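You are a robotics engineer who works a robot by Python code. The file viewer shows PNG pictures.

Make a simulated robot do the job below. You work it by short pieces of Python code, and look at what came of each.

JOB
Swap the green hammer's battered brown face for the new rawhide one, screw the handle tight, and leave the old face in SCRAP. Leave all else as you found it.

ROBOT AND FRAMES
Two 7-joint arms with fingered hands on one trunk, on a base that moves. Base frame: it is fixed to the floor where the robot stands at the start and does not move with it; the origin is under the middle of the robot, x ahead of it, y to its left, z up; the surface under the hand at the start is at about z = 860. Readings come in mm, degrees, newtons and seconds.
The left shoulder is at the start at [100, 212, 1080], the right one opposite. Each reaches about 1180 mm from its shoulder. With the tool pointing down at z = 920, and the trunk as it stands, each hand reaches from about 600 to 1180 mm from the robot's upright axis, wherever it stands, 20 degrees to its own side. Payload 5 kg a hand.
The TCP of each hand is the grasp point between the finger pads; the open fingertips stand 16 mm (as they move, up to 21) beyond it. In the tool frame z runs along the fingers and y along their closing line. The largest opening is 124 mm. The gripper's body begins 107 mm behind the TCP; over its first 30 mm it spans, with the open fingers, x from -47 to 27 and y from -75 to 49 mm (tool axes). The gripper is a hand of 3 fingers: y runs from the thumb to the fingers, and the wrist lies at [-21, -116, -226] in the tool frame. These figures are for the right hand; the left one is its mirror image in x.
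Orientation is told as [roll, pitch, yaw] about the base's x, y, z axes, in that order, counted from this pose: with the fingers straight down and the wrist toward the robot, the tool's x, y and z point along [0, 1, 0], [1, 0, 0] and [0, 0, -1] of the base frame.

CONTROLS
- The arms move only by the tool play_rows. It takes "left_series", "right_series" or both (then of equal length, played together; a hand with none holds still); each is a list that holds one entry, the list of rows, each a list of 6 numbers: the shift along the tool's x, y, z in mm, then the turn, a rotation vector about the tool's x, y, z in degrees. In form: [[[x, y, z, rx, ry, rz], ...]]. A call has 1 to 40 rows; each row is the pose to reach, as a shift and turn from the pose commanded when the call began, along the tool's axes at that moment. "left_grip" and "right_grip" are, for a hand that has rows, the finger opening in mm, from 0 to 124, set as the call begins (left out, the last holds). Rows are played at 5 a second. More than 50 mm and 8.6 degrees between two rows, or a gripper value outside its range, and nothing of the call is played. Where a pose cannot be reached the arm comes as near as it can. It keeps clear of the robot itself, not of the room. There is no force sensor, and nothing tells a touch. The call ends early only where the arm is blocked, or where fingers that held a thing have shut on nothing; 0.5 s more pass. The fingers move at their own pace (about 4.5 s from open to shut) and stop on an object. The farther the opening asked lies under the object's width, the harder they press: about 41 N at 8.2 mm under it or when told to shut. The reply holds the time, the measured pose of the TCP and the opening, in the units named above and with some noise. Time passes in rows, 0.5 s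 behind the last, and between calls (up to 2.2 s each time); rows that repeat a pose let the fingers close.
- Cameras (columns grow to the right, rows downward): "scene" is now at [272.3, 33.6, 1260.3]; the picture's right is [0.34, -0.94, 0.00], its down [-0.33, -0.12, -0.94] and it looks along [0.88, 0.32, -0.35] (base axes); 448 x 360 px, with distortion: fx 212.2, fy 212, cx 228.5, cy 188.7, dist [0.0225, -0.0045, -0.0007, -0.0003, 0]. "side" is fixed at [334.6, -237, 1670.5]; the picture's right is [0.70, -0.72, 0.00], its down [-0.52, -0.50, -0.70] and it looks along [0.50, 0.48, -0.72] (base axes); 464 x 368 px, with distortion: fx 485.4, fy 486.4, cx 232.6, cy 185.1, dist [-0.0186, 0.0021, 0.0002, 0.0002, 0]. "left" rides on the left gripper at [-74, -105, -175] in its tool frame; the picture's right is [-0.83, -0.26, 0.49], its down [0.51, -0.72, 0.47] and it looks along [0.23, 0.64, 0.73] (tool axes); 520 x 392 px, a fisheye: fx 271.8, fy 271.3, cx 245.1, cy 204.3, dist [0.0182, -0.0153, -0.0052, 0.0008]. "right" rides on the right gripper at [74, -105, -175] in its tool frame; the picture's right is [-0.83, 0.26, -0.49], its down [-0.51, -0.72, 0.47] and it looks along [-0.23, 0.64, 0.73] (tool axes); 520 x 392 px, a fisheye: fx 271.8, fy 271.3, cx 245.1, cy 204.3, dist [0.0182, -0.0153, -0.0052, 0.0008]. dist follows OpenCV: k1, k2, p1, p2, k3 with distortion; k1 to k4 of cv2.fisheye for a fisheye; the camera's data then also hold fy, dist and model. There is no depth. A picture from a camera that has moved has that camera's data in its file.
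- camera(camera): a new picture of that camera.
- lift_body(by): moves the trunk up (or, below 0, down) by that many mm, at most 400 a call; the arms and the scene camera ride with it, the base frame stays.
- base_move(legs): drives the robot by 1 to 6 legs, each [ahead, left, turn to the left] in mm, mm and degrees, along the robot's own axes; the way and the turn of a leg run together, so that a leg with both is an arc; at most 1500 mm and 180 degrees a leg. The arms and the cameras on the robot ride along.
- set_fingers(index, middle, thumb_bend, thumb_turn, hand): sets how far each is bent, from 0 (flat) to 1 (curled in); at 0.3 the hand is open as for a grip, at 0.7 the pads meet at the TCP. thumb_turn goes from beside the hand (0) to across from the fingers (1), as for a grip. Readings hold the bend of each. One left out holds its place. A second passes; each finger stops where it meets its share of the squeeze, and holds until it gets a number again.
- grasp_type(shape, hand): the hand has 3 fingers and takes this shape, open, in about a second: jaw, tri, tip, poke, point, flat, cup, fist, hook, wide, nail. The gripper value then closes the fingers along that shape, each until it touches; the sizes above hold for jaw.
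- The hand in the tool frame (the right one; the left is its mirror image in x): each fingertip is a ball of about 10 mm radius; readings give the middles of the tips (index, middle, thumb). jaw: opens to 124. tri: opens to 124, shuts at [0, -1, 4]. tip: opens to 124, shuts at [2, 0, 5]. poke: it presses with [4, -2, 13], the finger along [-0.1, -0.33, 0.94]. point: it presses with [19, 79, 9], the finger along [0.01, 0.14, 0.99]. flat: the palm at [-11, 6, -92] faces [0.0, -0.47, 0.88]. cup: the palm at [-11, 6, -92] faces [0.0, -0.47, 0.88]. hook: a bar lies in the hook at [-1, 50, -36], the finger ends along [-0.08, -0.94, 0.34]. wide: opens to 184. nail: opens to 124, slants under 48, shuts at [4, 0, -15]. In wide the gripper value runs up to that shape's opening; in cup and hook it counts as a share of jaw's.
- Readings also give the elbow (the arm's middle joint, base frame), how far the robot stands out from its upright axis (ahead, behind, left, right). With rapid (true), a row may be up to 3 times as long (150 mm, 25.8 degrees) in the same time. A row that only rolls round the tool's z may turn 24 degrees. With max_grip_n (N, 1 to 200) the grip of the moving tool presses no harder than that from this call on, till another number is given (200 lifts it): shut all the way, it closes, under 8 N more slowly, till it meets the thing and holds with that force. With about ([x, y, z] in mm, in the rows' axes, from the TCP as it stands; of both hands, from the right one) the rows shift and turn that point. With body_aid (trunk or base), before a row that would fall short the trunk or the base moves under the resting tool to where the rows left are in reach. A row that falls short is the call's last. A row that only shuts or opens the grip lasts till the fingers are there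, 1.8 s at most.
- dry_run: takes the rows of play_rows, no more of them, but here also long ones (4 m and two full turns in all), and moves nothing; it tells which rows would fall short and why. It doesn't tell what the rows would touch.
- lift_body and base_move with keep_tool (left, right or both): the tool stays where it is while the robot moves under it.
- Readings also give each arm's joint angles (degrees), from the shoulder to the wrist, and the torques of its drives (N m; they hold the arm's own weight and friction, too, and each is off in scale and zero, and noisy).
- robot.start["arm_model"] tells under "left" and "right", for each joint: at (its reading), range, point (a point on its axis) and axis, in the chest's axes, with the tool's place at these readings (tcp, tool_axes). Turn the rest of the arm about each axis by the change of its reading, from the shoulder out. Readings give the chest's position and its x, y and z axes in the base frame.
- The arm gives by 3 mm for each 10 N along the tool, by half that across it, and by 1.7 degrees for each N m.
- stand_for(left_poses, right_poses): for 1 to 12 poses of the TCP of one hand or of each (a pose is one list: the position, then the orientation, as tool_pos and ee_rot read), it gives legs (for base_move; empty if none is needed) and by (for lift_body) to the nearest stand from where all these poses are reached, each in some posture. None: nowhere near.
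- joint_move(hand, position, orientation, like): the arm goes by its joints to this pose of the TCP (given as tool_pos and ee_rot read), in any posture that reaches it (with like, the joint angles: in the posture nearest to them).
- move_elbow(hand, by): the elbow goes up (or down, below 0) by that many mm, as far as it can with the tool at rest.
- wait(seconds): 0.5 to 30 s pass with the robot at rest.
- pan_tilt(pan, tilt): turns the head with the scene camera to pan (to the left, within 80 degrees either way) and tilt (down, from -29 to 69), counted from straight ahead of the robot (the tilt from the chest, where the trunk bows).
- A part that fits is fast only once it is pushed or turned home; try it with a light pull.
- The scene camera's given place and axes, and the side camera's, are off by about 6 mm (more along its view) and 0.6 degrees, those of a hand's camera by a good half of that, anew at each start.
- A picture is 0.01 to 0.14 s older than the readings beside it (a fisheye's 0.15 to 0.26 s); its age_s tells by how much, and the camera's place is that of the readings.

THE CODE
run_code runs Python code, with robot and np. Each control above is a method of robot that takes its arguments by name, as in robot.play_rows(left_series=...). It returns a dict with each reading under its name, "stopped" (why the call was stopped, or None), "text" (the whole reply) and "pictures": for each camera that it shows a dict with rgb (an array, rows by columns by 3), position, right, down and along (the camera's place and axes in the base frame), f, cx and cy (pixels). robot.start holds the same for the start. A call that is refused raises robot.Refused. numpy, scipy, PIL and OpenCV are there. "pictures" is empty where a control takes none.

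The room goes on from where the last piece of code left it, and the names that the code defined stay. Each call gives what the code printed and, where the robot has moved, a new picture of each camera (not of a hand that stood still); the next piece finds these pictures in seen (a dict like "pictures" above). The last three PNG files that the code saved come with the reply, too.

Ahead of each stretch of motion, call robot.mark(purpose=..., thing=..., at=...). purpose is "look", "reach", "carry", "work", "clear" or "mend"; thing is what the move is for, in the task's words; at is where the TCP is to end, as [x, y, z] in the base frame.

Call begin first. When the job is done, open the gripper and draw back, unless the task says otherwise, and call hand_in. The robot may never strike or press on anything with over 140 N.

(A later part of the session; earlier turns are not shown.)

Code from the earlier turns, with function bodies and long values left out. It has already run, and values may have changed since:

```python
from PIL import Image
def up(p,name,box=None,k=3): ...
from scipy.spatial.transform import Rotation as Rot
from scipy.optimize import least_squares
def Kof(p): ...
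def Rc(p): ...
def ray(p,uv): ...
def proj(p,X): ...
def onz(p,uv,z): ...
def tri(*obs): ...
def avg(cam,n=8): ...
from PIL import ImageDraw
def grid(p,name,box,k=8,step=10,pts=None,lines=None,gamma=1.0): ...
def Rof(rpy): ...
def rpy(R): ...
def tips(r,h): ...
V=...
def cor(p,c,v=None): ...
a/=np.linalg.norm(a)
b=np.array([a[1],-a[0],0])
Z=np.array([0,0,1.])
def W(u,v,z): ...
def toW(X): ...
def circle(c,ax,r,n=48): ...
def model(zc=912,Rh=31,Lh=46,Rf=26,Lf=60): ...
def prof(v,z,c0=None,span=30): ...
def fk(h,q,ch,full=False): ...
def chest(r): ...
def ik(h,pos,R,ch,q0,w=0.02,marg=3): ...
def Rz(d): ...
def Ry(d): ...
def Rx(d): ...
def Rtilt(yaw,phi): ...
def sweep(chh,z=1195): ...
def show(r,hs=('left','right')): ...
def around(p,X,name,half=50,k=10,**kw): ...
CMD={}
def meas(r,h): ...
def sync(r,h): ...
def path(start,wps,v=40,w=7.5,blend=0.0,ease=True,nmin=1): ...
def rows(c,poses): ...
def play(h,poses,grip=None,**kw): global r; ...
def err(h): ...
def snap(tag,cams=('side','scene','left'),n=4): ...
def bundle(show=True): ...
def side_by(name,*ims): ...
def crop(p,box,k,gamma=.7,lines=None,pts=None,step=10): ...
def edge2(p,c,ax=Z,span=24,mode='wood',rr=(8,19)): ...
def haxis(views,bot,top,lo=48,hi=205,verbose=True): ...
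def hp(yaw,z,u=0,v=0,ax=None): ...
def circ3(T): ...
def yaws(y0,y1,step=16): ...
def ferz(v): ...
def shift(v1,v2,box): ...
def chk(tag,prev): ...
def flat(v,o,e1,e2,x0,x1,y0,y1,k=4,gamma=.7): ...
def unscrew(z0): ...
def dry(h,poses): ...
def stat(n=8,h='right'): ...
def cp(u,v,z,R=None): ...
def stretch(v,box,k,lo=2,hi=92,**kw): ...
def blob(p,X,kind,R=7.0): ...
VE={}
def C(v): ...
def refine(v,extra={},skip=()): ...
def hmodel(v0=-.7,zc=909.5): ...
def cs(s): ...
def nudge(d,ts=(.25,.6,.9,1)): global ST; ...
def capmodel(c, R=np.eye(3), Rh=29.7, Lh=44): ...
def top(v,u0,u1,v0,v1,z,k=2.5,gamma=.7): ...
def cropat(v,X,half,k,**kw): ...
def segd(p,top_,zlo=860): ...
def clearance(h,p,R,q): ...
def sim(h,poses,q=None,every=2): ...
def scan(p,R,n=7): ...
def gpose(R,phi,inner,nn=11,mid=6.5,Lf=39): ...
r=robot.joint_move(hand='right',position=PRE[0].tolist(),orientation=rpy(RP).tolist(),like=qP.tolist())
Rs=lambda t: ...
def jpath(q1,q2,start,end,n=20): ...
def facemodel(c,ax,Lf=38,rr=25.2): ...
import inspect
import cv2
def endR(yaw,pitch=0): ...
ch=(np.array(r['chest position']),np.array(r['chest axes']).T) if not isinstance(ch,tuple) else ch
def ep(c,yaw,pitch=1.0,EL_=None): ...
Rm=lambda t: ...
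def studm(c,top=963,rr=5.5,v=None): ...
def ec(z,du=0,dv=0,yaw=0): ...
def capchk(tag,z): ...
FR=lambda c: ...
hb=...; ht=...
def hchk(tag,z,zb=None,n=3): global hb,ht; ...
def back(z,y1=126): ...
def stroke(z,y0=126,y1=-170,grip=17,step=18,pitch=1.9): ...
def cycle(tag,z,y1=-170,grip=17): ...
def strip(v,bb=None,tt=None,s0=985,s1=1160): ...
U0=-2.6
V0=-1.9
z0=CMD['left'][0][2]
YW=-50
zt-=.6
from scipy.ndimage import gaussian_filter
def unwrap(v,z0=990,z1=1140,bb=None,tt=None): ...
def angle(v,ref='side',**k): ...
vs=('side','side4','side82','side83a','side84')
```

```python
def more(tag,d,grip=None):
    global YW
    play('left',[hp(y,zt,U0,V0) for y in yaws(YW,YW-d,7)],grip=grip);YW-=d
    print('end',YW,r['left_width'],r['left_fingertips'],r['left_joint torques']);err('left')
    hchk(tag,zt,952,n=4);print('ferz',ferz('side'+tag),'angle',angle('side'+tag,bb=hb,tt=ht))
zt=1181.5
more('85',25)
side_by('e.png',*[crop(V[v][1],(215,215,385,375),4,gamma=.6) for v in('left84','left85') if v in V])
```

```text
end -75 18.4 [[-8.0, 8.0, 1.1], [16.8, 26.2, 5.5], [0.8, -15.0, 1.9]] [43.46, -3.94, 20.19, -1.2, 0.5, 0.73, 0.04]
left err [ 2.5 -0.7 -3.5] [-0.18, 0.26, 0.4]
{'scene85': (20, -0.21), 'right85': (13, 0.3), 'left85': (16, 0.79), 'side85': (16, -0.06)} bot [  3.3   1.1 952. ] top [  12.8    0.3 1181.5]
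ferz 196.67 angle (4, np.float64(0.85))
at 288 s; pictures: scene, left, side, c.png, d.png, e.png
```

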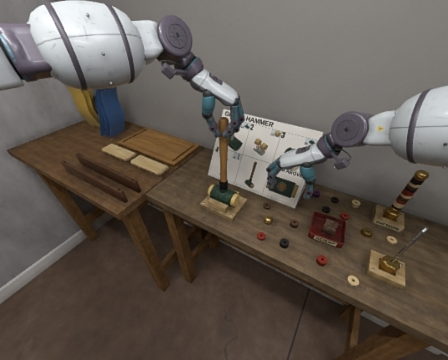

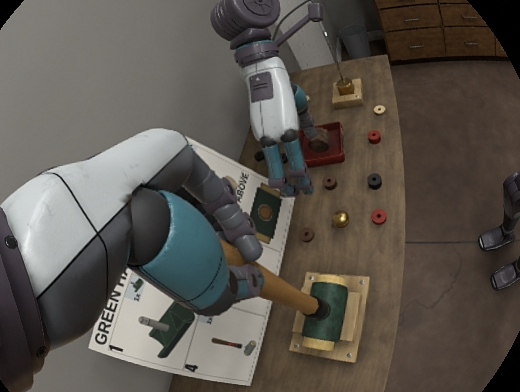

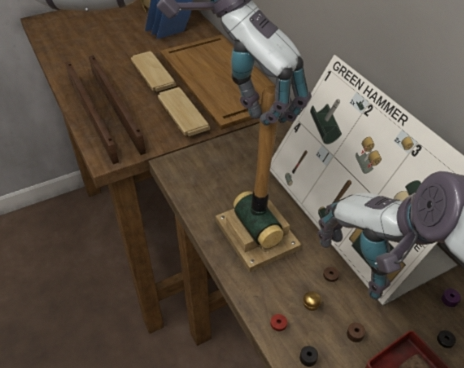

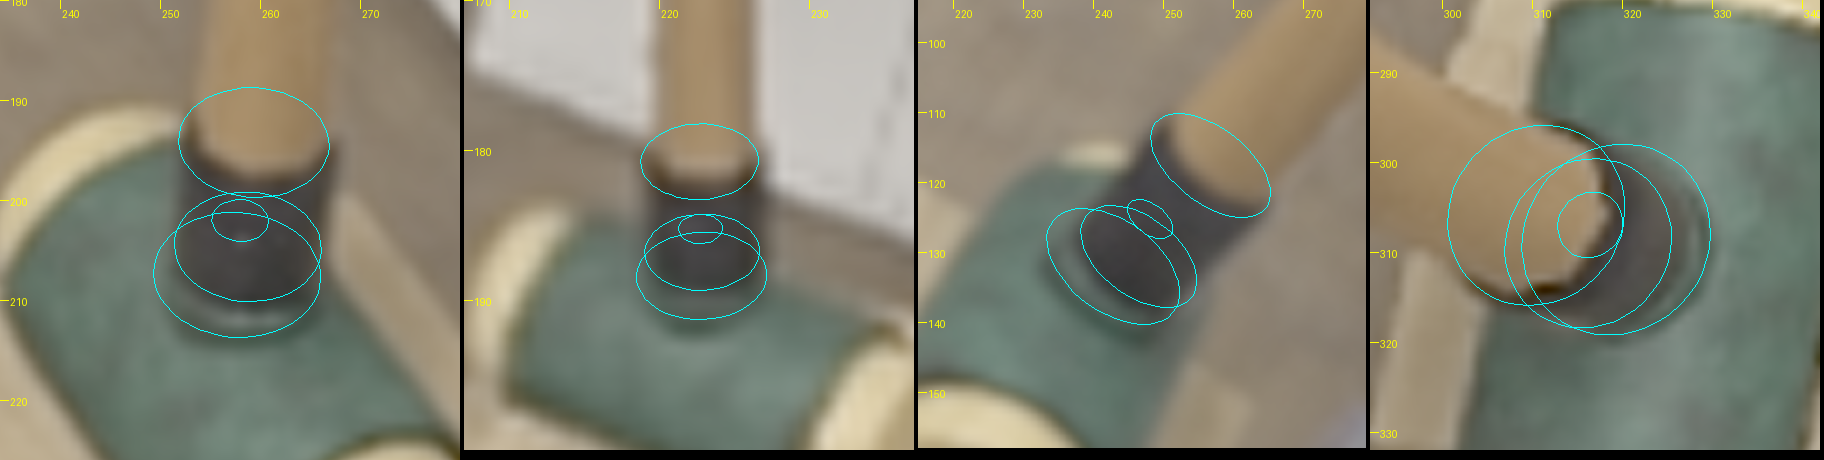

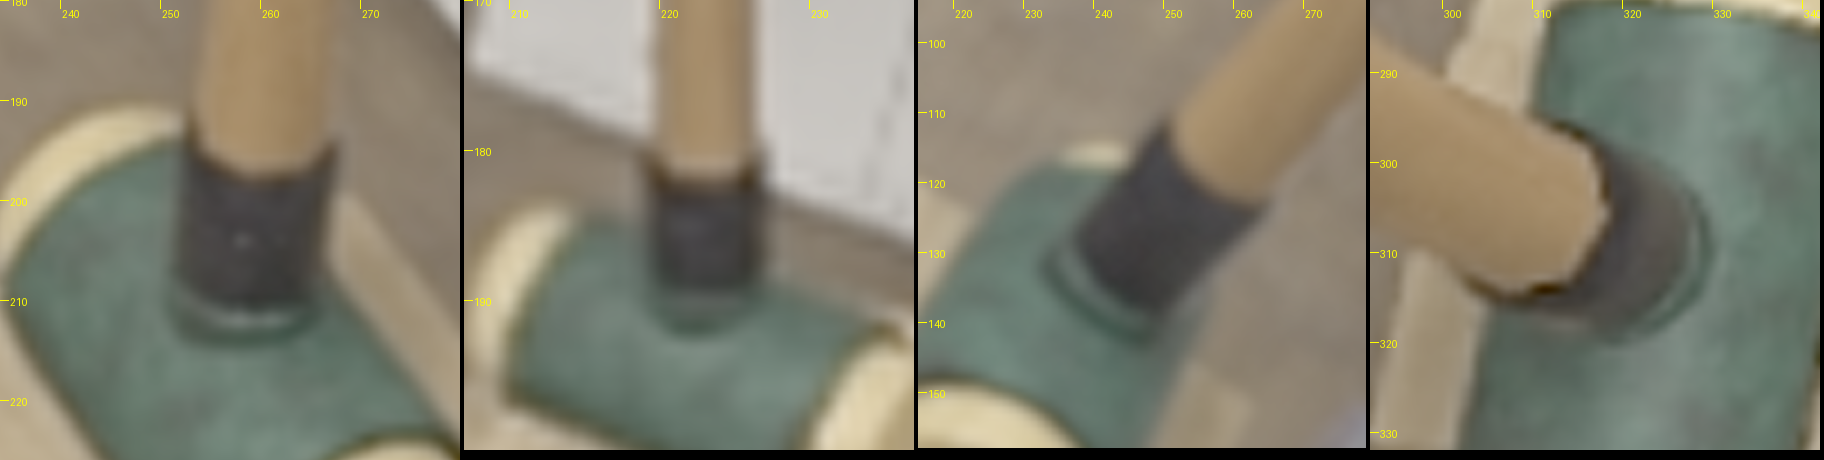

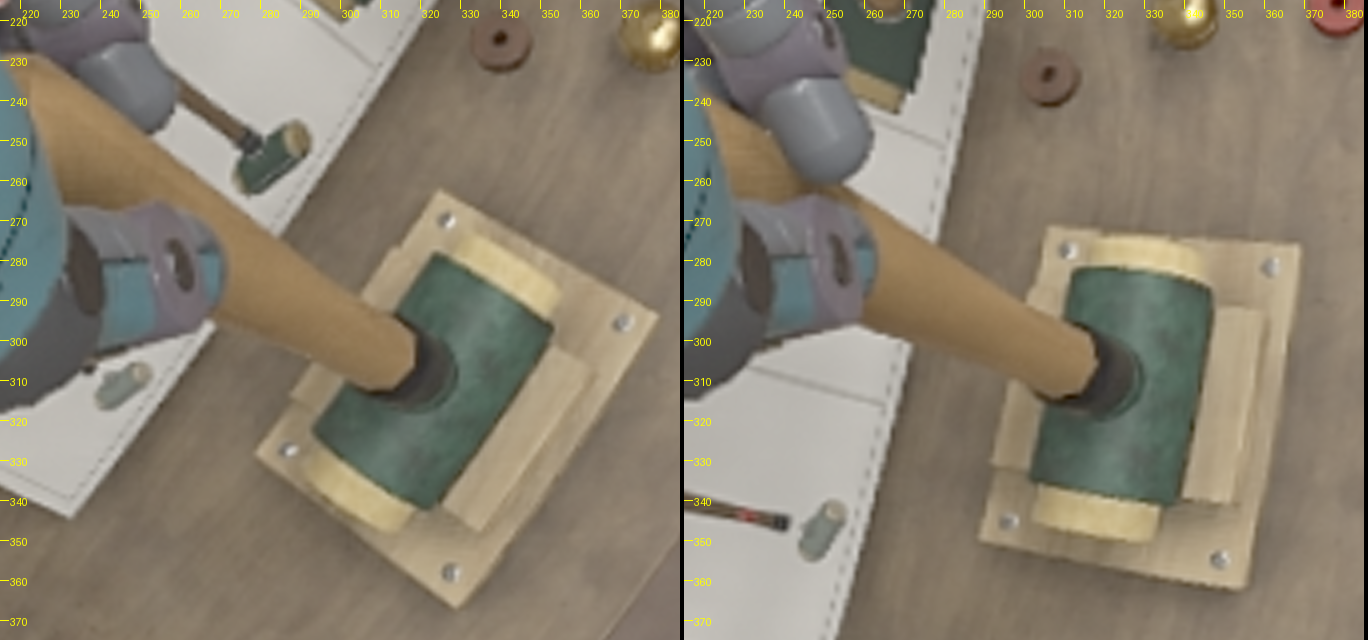

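```python
robot.mark(purpose='mend',thing='handle',at=hp(YW,zt,U0-12,V0)[0].tolist())
play('left',[hp(YW,zt-1.5*t,U0-12*t,V0-.5*t) for t in(.12,.4,.7,.92,1)])
print(r['left_width'],r['left_fingertips']);err('left')
hchk('86',zt,952,n=4);print('ferz',ferz('side86'),'angle',angle('side86',bb=hb,tt=ht))
def sp(yaw,tilt,z,u=0,v=0,ax=(2.8,0,3)):
    R=Rof([0,0,yaw])@Ry(-tilt);return (W(u,v,z)-R@np.array(ax),R)
S1=sp(-5,88,1183,-2,-1)
print(np.round([[S1[1][:,i]@x for x in(b,a,Z)] for i in range(3)],2).tolist())
PSW=path(CMD['left'],[S1],w=8.2);print(len(PSW))
dry('left',PSW+[sp(y,88,1183,-2,-1) for y in(-15,-25,-35,-45)])
q=np.array(r['left_joint angles']);print(q)
for p,R in PSW[1::2]+[sp(y,88,1183,-2,-1) for y in(-15,-25,-35,-45)]:
    q,e=ik('left',p,R,ch,q);pts=fk('left',q,ch,True)[2];print(round(e,1),q.round(),toW(pts[5]).round(),toW(pts[3]).round())
```

```text
18.7 [[-8.9, 7.9, 2.0], [16.8, 26.2, 5.5], [0.8, -15.0, 1.9]]
left err [ 2.8 -1.8 -0.8] [-0.19, -0.05, 0.2]
{'side86': (16, 0.08), 'left86': (14, 0.04), 'scene86': (20, -0.05), 'right86': (16, -0.05)} bot [ -0.2   0.3 952. ] top [   2.6    1.4 1181.5]
ferz 197.58 angle (3, np.float64(0.91))
[[-0.01, 0.03, -1.0], [0.98, 0.22, 0.0], [0.22, -0.97, -0.03]]
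16
every row is in reach
left fingertips at the last pose, as now bent (base frame): [[835.0, 170.0, 1194.0], [846.0, 155.0, 1167.0], [819.0, 186.0, 1184.0]]
[ 120.1   50.1 -101.1   91.9  121.8  -59.   -40.6]
0.0 [ 118.   51. -100.   90.  126.  -59.  -39.] [ -59.  125. 1396.] [-485.  250. 1395.]
0.0 [114.  53. -97.  87. 134. -57. -35.] [ -60.  164. 1369.] [-493.  256. 1372.]
0.0 [110.  54. -95.  86. 143. -55. -31.] [ -68.  194. 1335.] [-506.  263. 1349.]
0.0 [104.  56. -91.  86. 150. -51. -26.] [ -83.  215. 1297.] [-522.  269. 1323.]
0.0 [ 98.  59. -88.  88. 158. -45. -22.] [-103.  224. 1257.] [-541.  275. 1297.]
0.0 [ 88.  60. -78.  91. 161. -39. -14.] [-127.  222. 1219.] [-565.  276. 1257.]
0.0 [ 74.  61. -65.  95. 161. -31.  -5.] [-153.  207. 1186.] [-591.  272. 1211.]
0.0 [ 69.  61. -59.  97. 161. -26.  -0.] [-165.  197. 1172.] [-602.  269. 1191.]
0.0 [ 72.  57. -60.  89. 160. -41.  -0.] [-129.  222. 1172.] [-570.  260. 1187.]
0.0 [ 75.  53. -61.  80. 160. -55.  -0.] [ -88.  241. 1172.] [-531.  248. 1186.]
0.0 [ 79.  47. -63.  71. 159. -69.  -1.] [ -45.  252. 1172.] [-487.  230. 1188.]
0.0 [ 83.  42. -66.  61. 160. -82.  -3.] [  -0.  256. 1172.] [-440.  207. 1198.]
at 289 s; pictures: scene, left, side, c.png, d.png
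```

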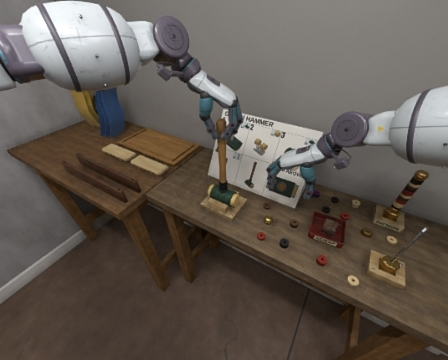

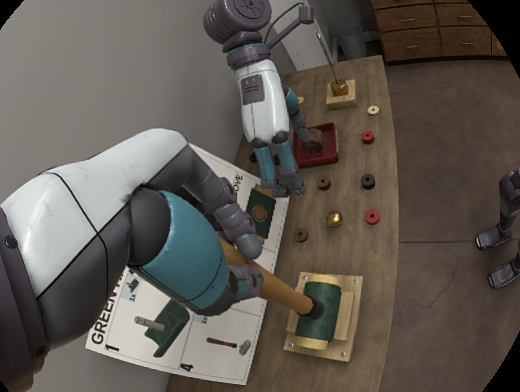

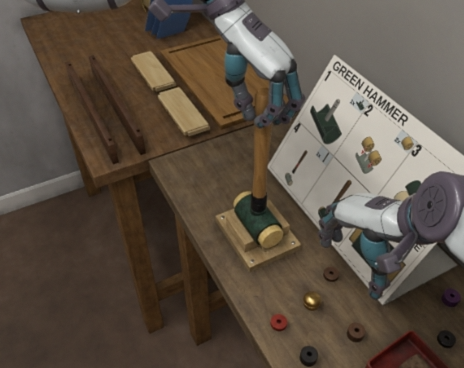

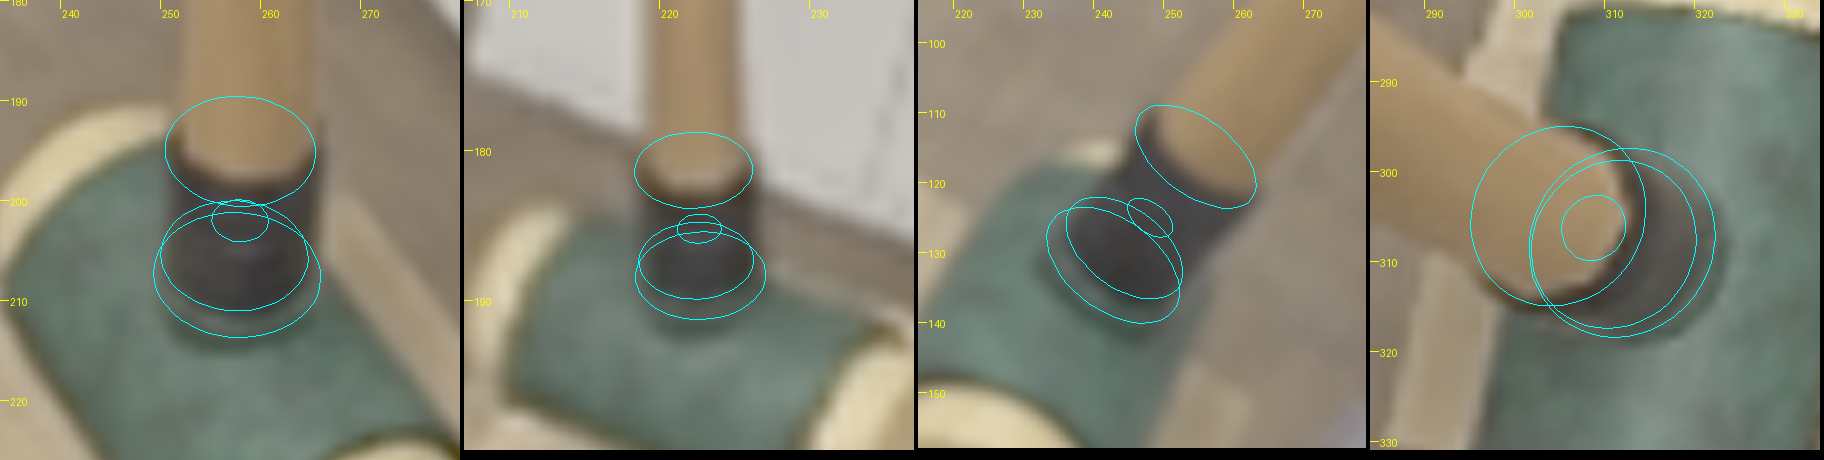

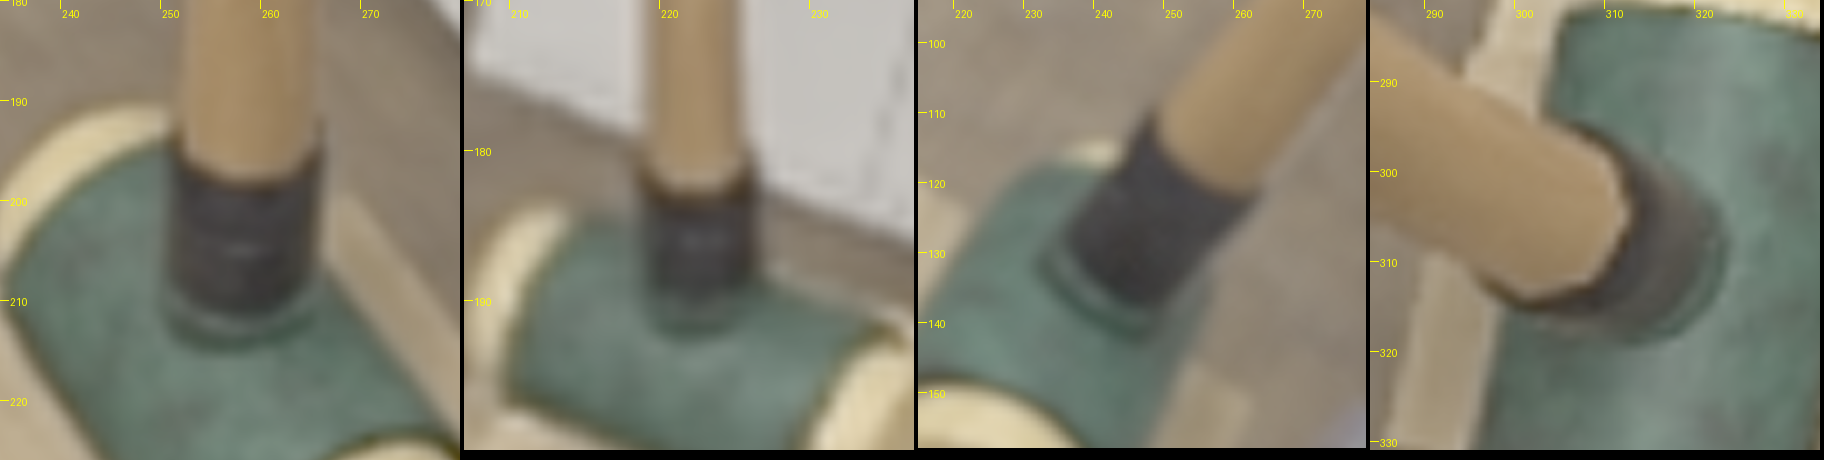

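```python
SU,SV=-1.5,0
S1=sp(-2,88,1183,SU,SV)
robot.mark(purpose='reach',thing='handle',at=S1[0].tolist())
play('left',[CMD['left']],grip=60)
print(r['left_width'])
if r['left_width']>48:
    play('left',path(CMD['left'],[S1],w=8.2))
    show(r,['left']);err('left')
    hchk('87',1183,948,n=4);print('ferz',ferz('side87'),'angle',angle('side87',bb=hb,tt=ht))
    p,R=meas(r,'left');print('handle in tool',R.T@(ht-p),'by cmd',CMD['left'][1].T@(ht-CMD['left'][0]))
    side_by('e.png',cropat('left87',ht,70,6,gamma=.6),cropat('side87',ht,42,10,gamma=.6))
```

```text
60.1
t 295.3 stopped: None base [78.1, 0.8, -0.1] chest [102.2, 0.1, 1340.5]
left [830.4, 179.4, 1183.6] [-87.9, 0.1, -2.1] w 60.1 W [  -1.4    4.1 1183.6] 
   q [64.1, 60.4, -53.5, 98.8, 153.2, -23.5, 6.0] 
   tq [33.61, 16.29, 20.27, 6.67, 0.83, 0.18, -0.17] 
   tips [[-8.0, 39.0, 4.9], [15.5, 40.0, 4.9], [0.5, -40.5, 3.8]] elbow [328.2, 613.6, 1175.6]
left err [ 1.2  0.9 -2.3] [0.1, 0.1, -0.1]
{'side87': (17, 0.28), 'left87': (13, -0.66), 'right87': (16, -0.63), 'scene87': (19, 0.28)} bot [ -2.4  -4.6 948. ] top [   2.2    0.4 1183. ]
ferz 197.72 angle (4, np.float64(0.67))
handle in tool [0.4 2.5 4.5] by cmd [2.8 3.7 3.6]
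at 295 s; pictures: scene, left, side, c.png, d.png, e.png
```

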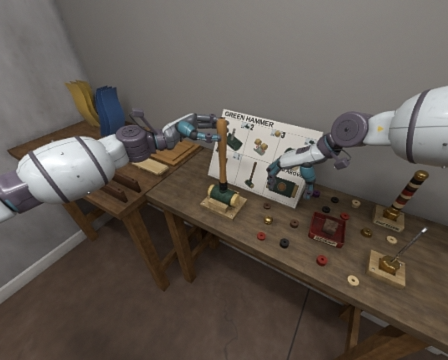

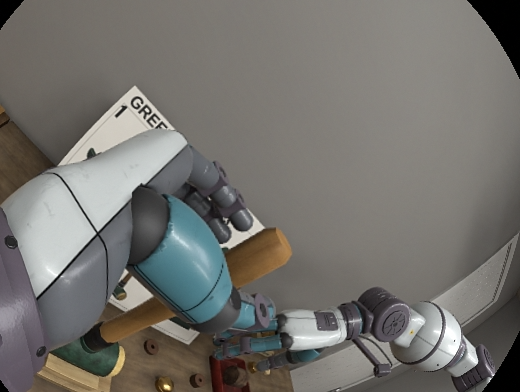

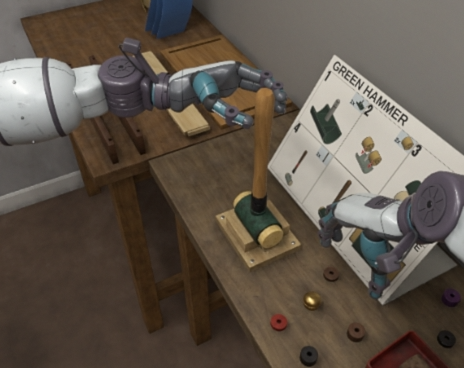

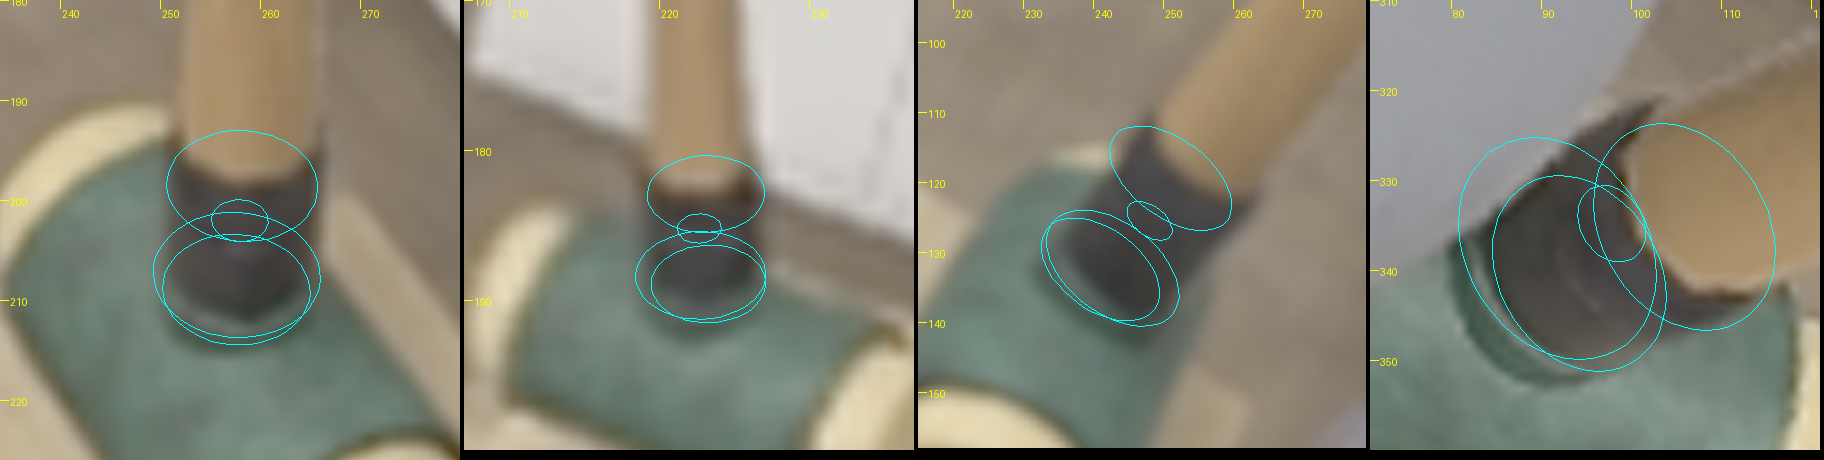

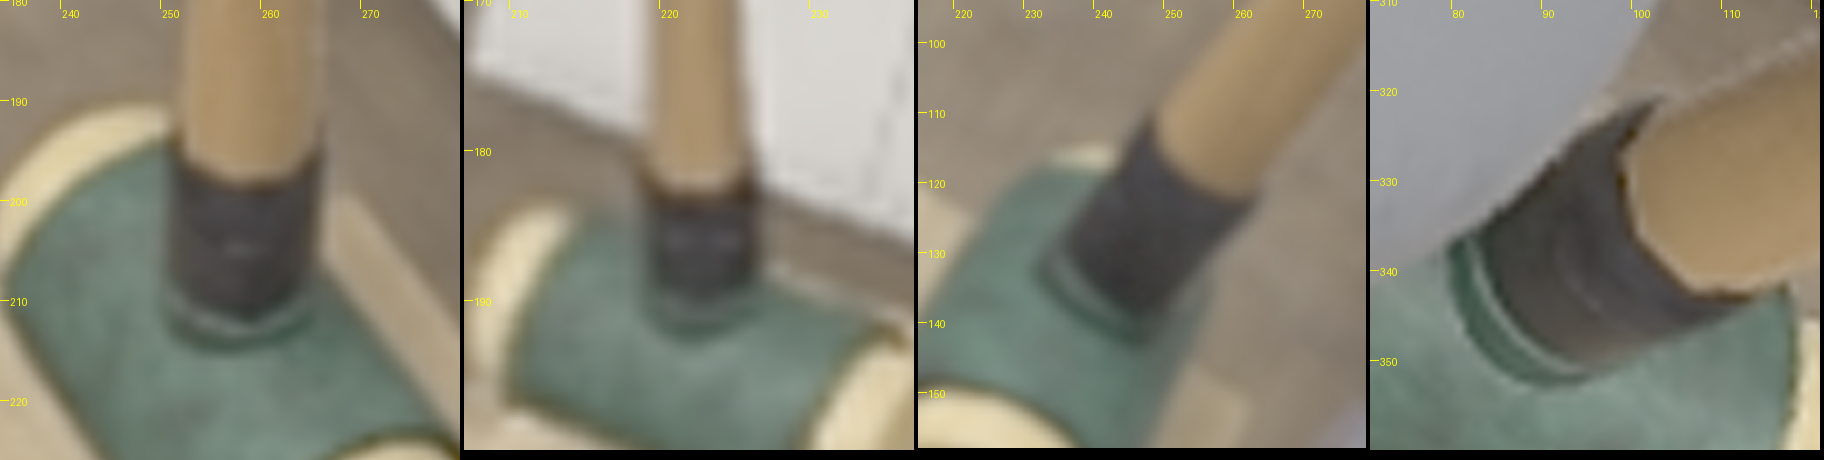

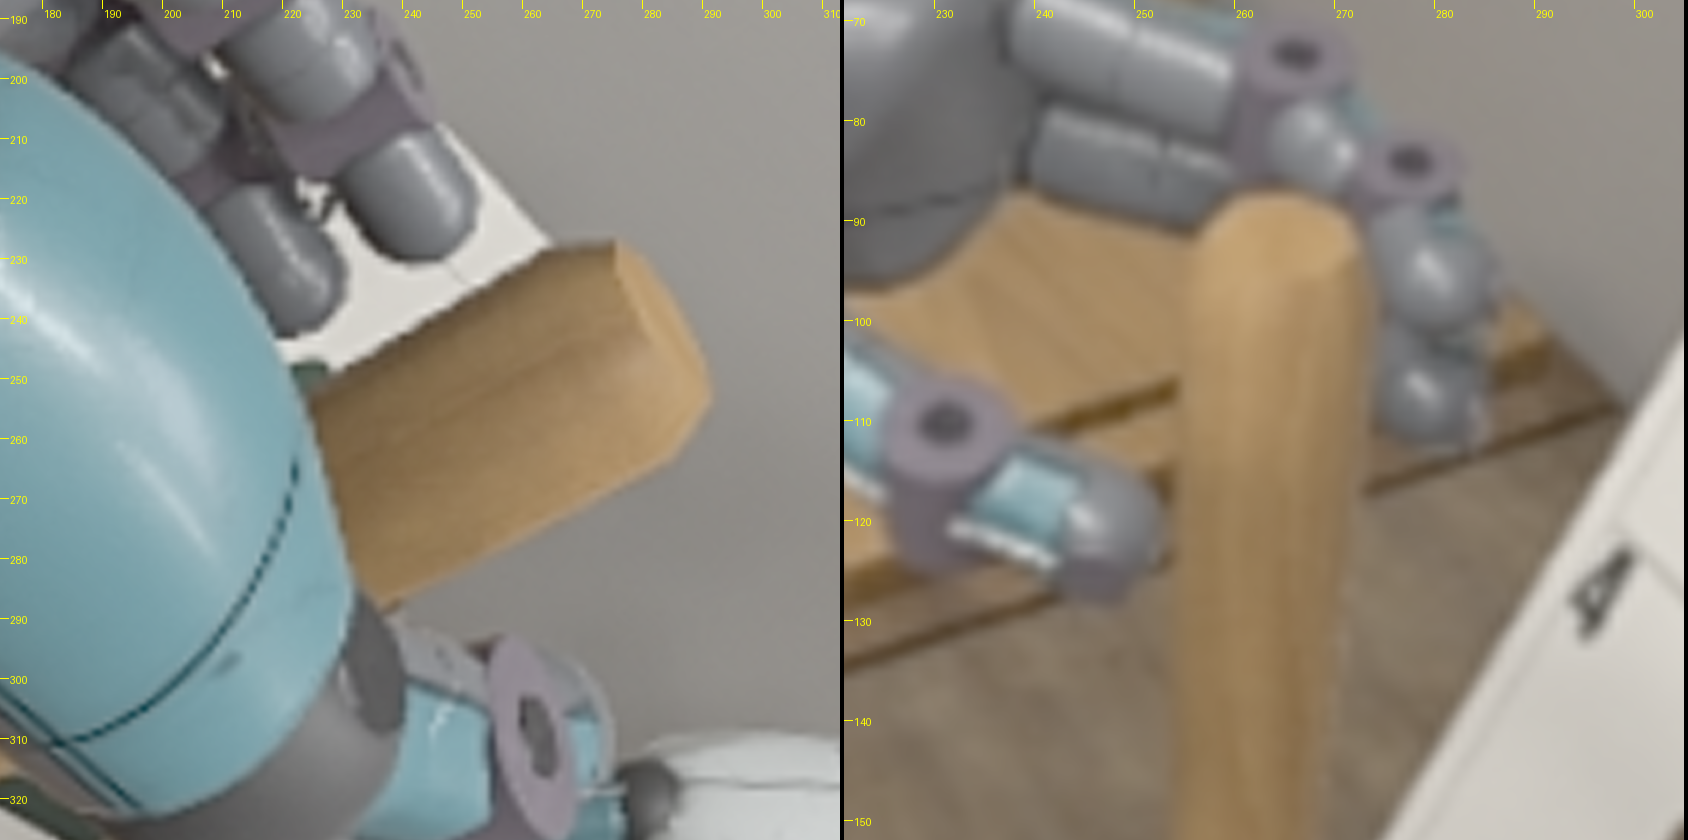

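```python
SU,SV=-.3,-1.2;SAX=(2.8,0,2.5);SY=-2
robot.mark(purpose='work',thing='handle',at=sp(-30,88,1182,SU,SV,SAX)[0].tolist())
play('left',[sp(SY,88,1183,SU,SV,SAX)],grip=40)
play('left',[CMD['left']],grip=18)
print(r['left_width'],r['left_fingertips'],r['left_joint torques']);err('left');snap('88b',('left','side'),n=3)
def nip(tag,d,z=1181):
    global SY
    z0=CMD['left'][0][2]-2.8;ys=yaws(SY,SY-d,5)
    play('left',[sp(y,88,z0+(z-z0)*min(1,(i+1)/2),SU,SV,SAX) for i,y in enumerate(ys)]);SY-=d
    print('end',SY,r['left_width'],r['left_fingertips'],r['left_joint torques']);err('left')
    snap(tag,('side','scene','right','left'),n=4)
    for c in('side','scene','right'): VE[c+tag]=VE[c+'86']
    hb,ht=haxis([c+tag for c in('side','scene','right')],W(0,0,948),W(0,0,1183))
    print('ferz',ferz('side'+tag),'angle',angle('side'+tag))
nip('88',20)
side_by('e.png',*[crop(V[v][1],(190,195,310,325),5,gamma=.6) for v in('left88b','left88')],crop(V['side88'][1],(215,70,305,265),4))
```

```text
23.1 [[-5.1, 22.0, 4.7], [14.5, 22.9, 4.1], [1.1, -22.2, 3.5]] [32.82, 18.35, 19.39, 5.16, 0.5, 0.47, -0.06]
left err [ 2.4 -2.   0.8] [0.3, -0.01, -0.2]
end -22 19.1 [[-8.6, 10.4, 2.0], [15.3, 12.2, 0.8], [-2.4, -4.8, -2.6]] [39.95, 15.77, 18.36, 6.73, 1.22, 0.55, -0.05]
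left err [ 0.8 -1.3  0. ] [0.11, 0.28, 0.2]
{'side88': (17, 0.03), 'right88': (15, -0.09), 'scene88': (17, -0.13)} bot [  0.5   4.3 948. ] top [   9.9   30.7 1183. ]
ferz 192.84 angle (32, np.float64(0.15))
at 300 s; pictures: scene, left, side, e.png
```

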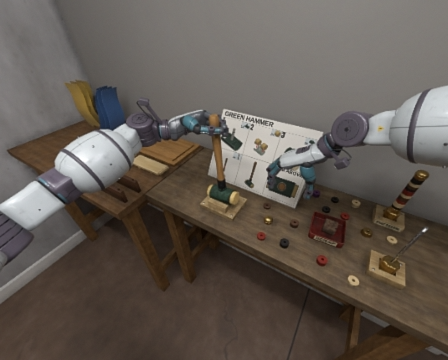

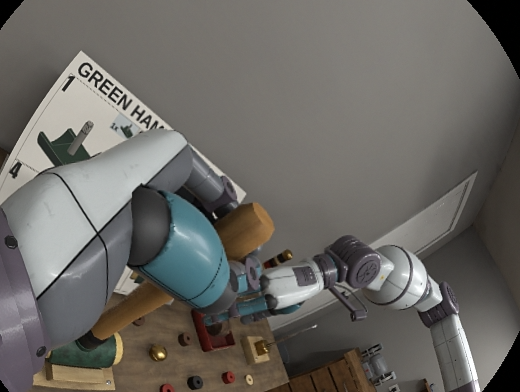

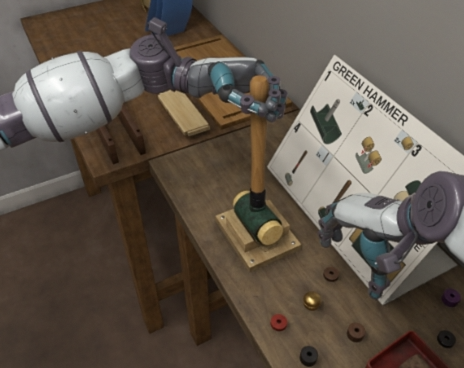

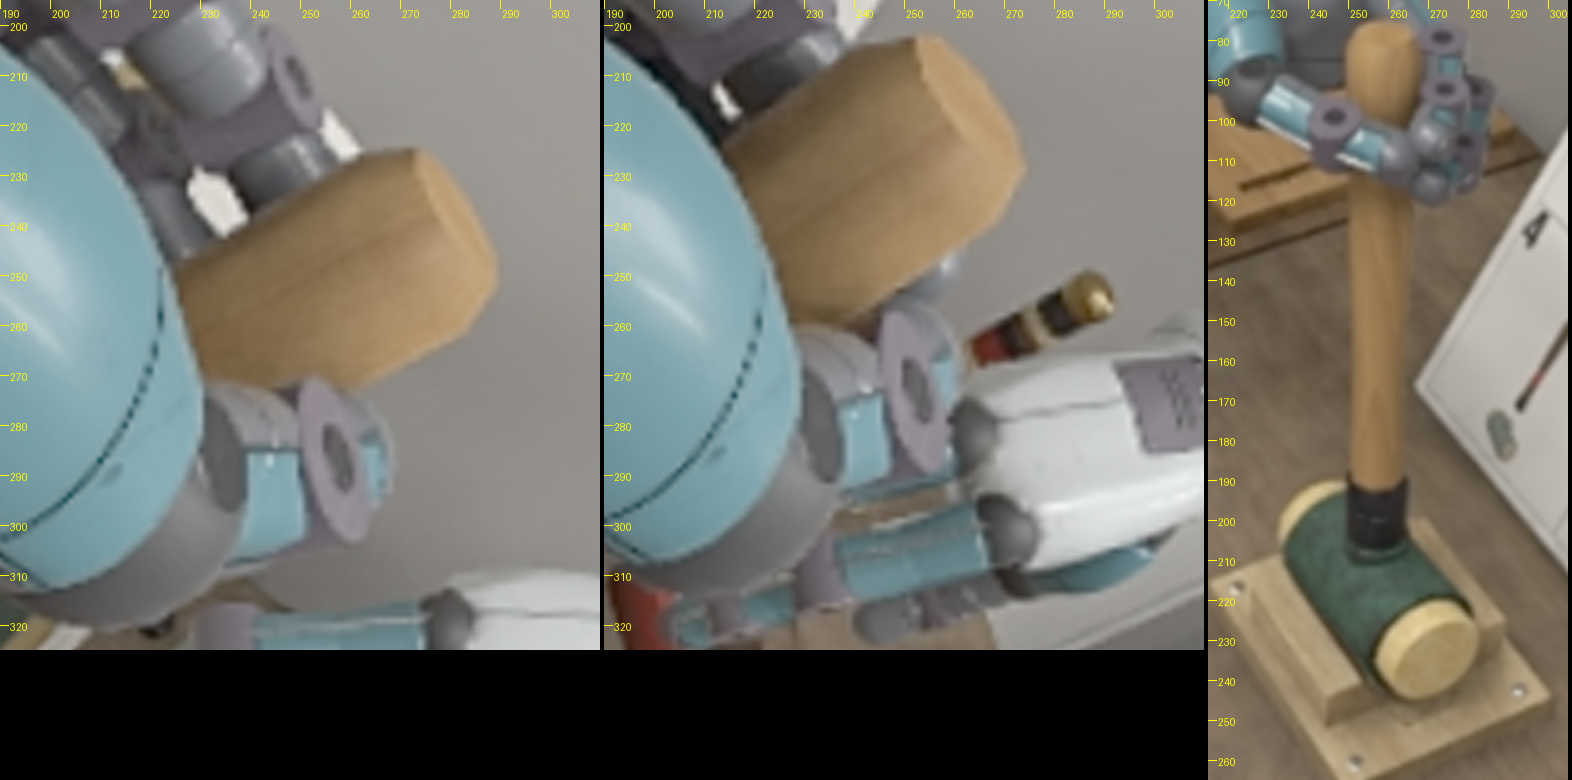

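```python
p0,R0=CMD['left'];d=-b*9.5-a*30-Z*3.5
robot.mark(purpose='mend',thing='green hammer',at=(p0+d).tolist())
play('left',[(p0+d*t,R0) for t in(.05,.17,.33,.5,.67,.82,.93,.98,1)])
print(r['left_width'],r['left_fingertips'],r['left_joint torques']);err('left')
def look(tag,n=4):
    global hb,ht
    snap(tag,('side','scene','right','left'),n=n)
    for c in('side','scene','right'): refine(c+tag)
    hb,ht=haxis([c+tag for c in('side','scene','right')],W(0,0,948),W(0,0,1183))
    print('ferz',ferz('side'+tag),'angle',angle('side'+tag,bb=hb,tt=ht))
    p,R=meas(r,'left');print('handle in tool',R.T@(ht-p))
look('89')
side_by('e.png',*[crop(V[v][1],(190,185,310,325),5,gamma=.6) for v in('left88','left89')],crop(V['side89'][1],(215,70,305,265),4),crop(V['side'][1],(215,70,305,265),4))
```

```text
15.5 [[-7.5, 18.7, 5.2], [15.8, 18.3, 3.3], [-0.4, -19.9, 3.8]] [38.24, 15.73, 18.46, 9.16, 1.59, 0.34, -0.09]
left err [ 2.   0.5 -1.2] [-86.81, 16.88, -17.16]
side89 ['sNL', 'sNR', 'sFR'] [0.06, -0.17, 0.06, 0.09, 0.05, 0.03] res [ 0.   0.  -0.  -0.2  0.   0.1]
scene89 ['sNL', 'sNR'] [0.09, -0.27, 0.1, 0.14, 0.06, 0.01] res [ 0.2 -0.  -0.1 -0.1]
right89 ['sNR', 'sFR'] [0.09, 0.16, -0.23, -0.04, 0.02, -0.02] res [-0.2 -0.   0.2  0.1]
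{'right89': (17, 0.01), 'side89': (17, 0.01), 'scene89': (19, -0.12)} bot [ -1.1  -0.7 948. ] top [  -0.5    1.4 1183. ]
ferz 197.71 angle (5, np.float64(0.77))
handle in tool [-29.7   5.9  -0.4]
at 303 s; pictures: scene, left, side, e.png
```

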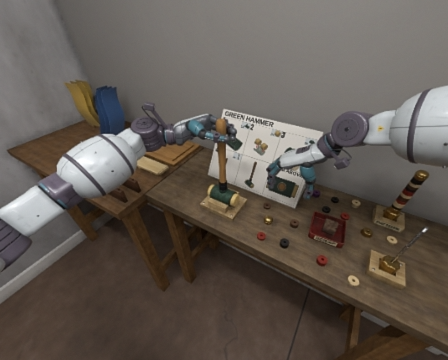

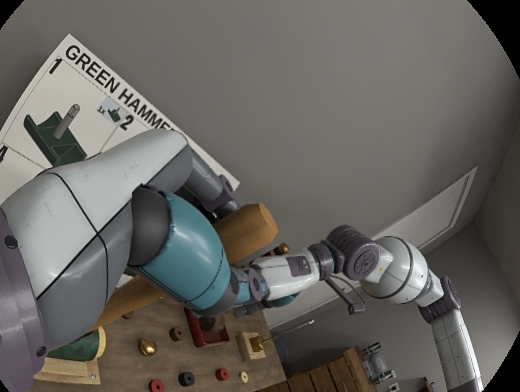

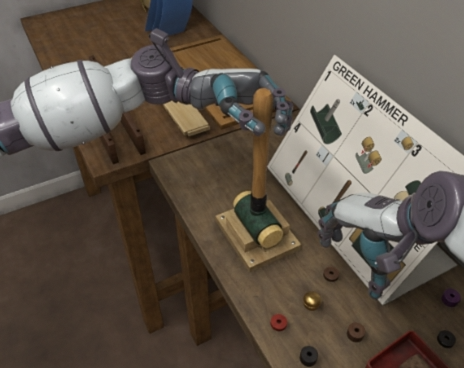

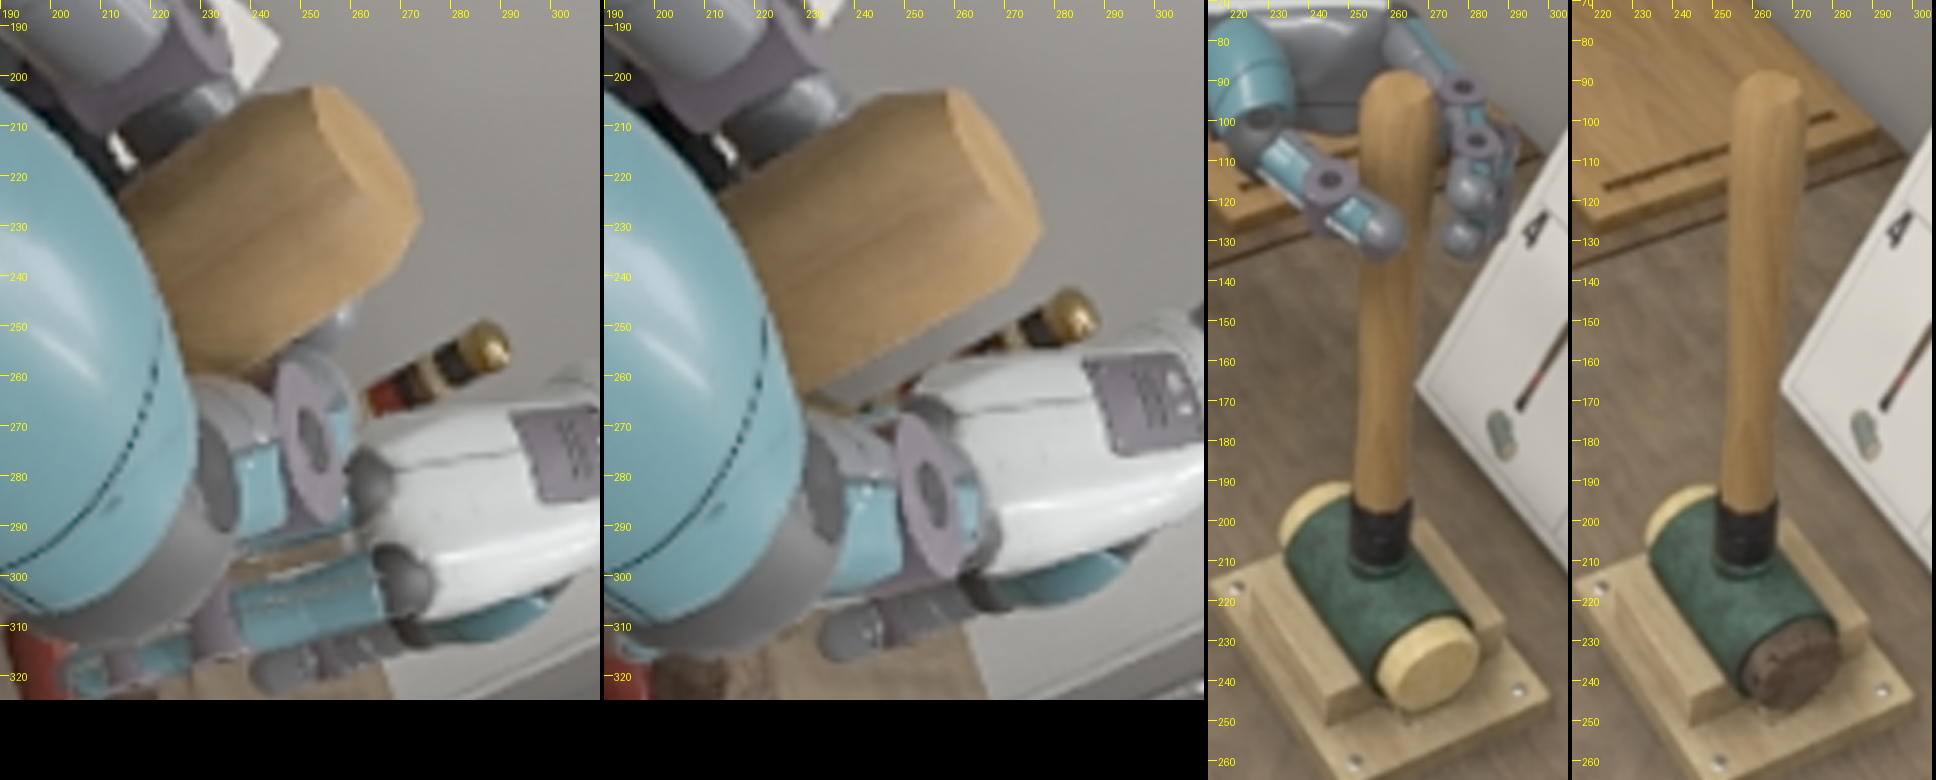

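```python
print(r['left_ee_rot'],r['left_bend'],r['left_width'])
r=robot.camera(camera='left');print({k:r.get(k) for k in('left_ee_rot','left_bend','left_width','left_tool_pos','left_fingertips')})
p,R=CMD['left'];print('handle in tool',R.T@(ht-p))
def toolplane(v,x0,p,R,y0=-90,y1=110,z0=-150,z1=30,k=4):
    ys=np.arange(y0,y1,1/k);zs=np.arange(z0,z1,1/k)
    X=p+R[:,0]*x0+ys[None,:,None]*R[:,1]+zs[:,None,None]*R[:,2]
    uv=proj(C(v),X.reshape(-1,3)).reshape(len(zs),len(ys),2).astype(np.float32)
    im=cv2.remap(V[v][1]['rgbf'].astype(np.float32),uv[...,0],uv[...,1],cv2.INTER_CUBIC);im=Image.fromarray((255*(im.clip(0,255)/255)**.55).astype(np.uint8));d=ImageDraw.Draw(im)
    for y in range(-80,y1,20):
        d.text(((y-y0)*k,0),str(y),fill='yellow')
        for z in range(-140,z1,20): d.ellipse([(y-y0)*k-1.5,(z-z0)*k-1.5,(y-y0)*k+1.5,(z-z0)*k+1.5],fill='yellow');d.text((0,(z-z0)*k),str(z),fill='yellow')
    return np.array(im)
side_by('c.png',toolplane('side89',-19,p,R),toolplane('scene73',5,*CMD['right']))
```

```text
[-88.0, 0.2, -21.8] [0.64, 0.65, 0.65, 1.0] 15.5
{'left_ee_rot': None, 'left_bend': None, 'left_width': None, 'left_tool_pos': None, 'left_fingertips': None}
handle in tool [ -1.5   6.8 -30.9]
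at 303 s; pictures: c.png
```

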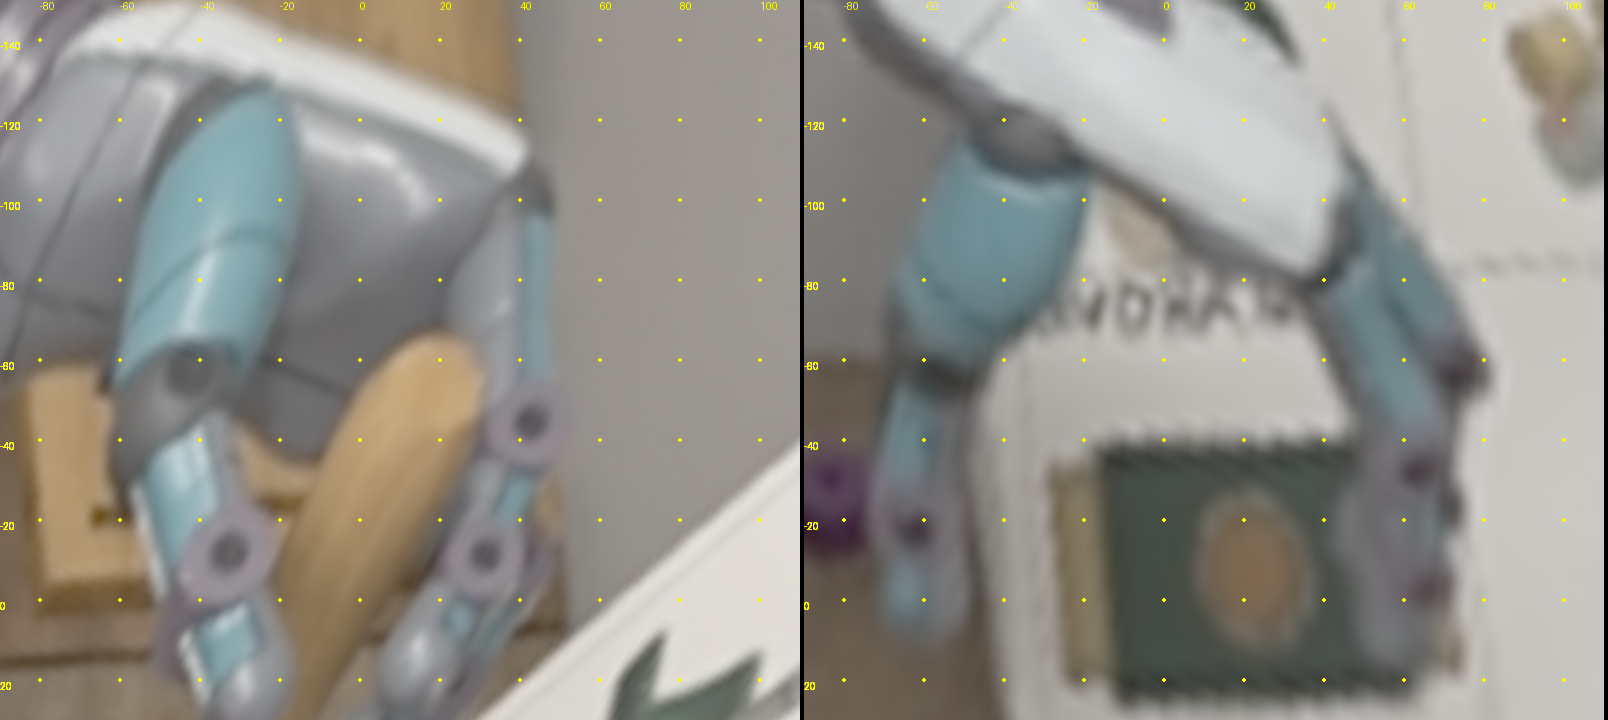

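```python
R0=np.array([[0,1,0],[1,0,0],[0,0,-1.]]).T
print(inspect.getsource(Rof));pc,Rc=CMD['left'];e_=np.degrees(Rot.from_matrix(Rof([-88,.2,-21.8])@Rc.T).magnitude());print('check',e_)
assert e_<1
dd=Rc@np.array([0,6.0-8,-30.3+70]);dd[2]=0
robot.mark(purpose='reach',thing='handle',at=(pc+dd).tolist())
play('left',[(pc+dd*t,Rc) for t in(.08,.27,.5,.72,.88,.97,1)])
r=robot.set_fingers(index=.8,middle=.8,thumb_bend=.55,hand='left')
print(r['stopped'],r['left_bend'],r['left_fingertips'],r['left_joint torques']);err('left')
look('90')
side_by('c.png',toolplane('side90',-19,*CMD['left']),crop(V['side90'][1],(215,70,305,265),4))
```

```text
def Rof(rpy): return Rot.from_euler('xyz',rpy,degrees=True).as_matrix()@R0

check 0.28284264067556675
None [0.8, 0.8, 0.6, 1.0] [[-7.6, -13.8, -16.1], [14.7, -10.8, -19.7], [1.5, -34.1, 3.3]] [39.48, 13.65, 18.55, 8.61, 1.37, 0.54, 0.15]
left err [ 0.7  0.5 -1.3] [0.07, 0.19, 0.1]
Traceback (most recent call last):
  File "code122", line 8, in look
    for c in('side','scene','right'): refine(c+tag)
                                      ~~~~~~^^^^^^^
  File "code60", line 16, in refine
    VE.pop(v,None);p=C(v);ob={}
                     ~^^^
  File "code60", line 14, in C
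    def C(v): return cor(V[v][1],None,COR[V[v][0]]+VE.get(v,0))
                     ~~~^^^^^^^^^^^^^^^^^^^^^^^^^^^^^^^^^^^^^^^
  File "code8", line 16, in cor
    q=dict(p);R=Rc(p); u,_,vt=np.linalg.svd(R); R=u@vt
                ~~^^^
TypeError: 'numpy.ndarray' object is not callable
at 306 s; pictures: scene, left, side
```

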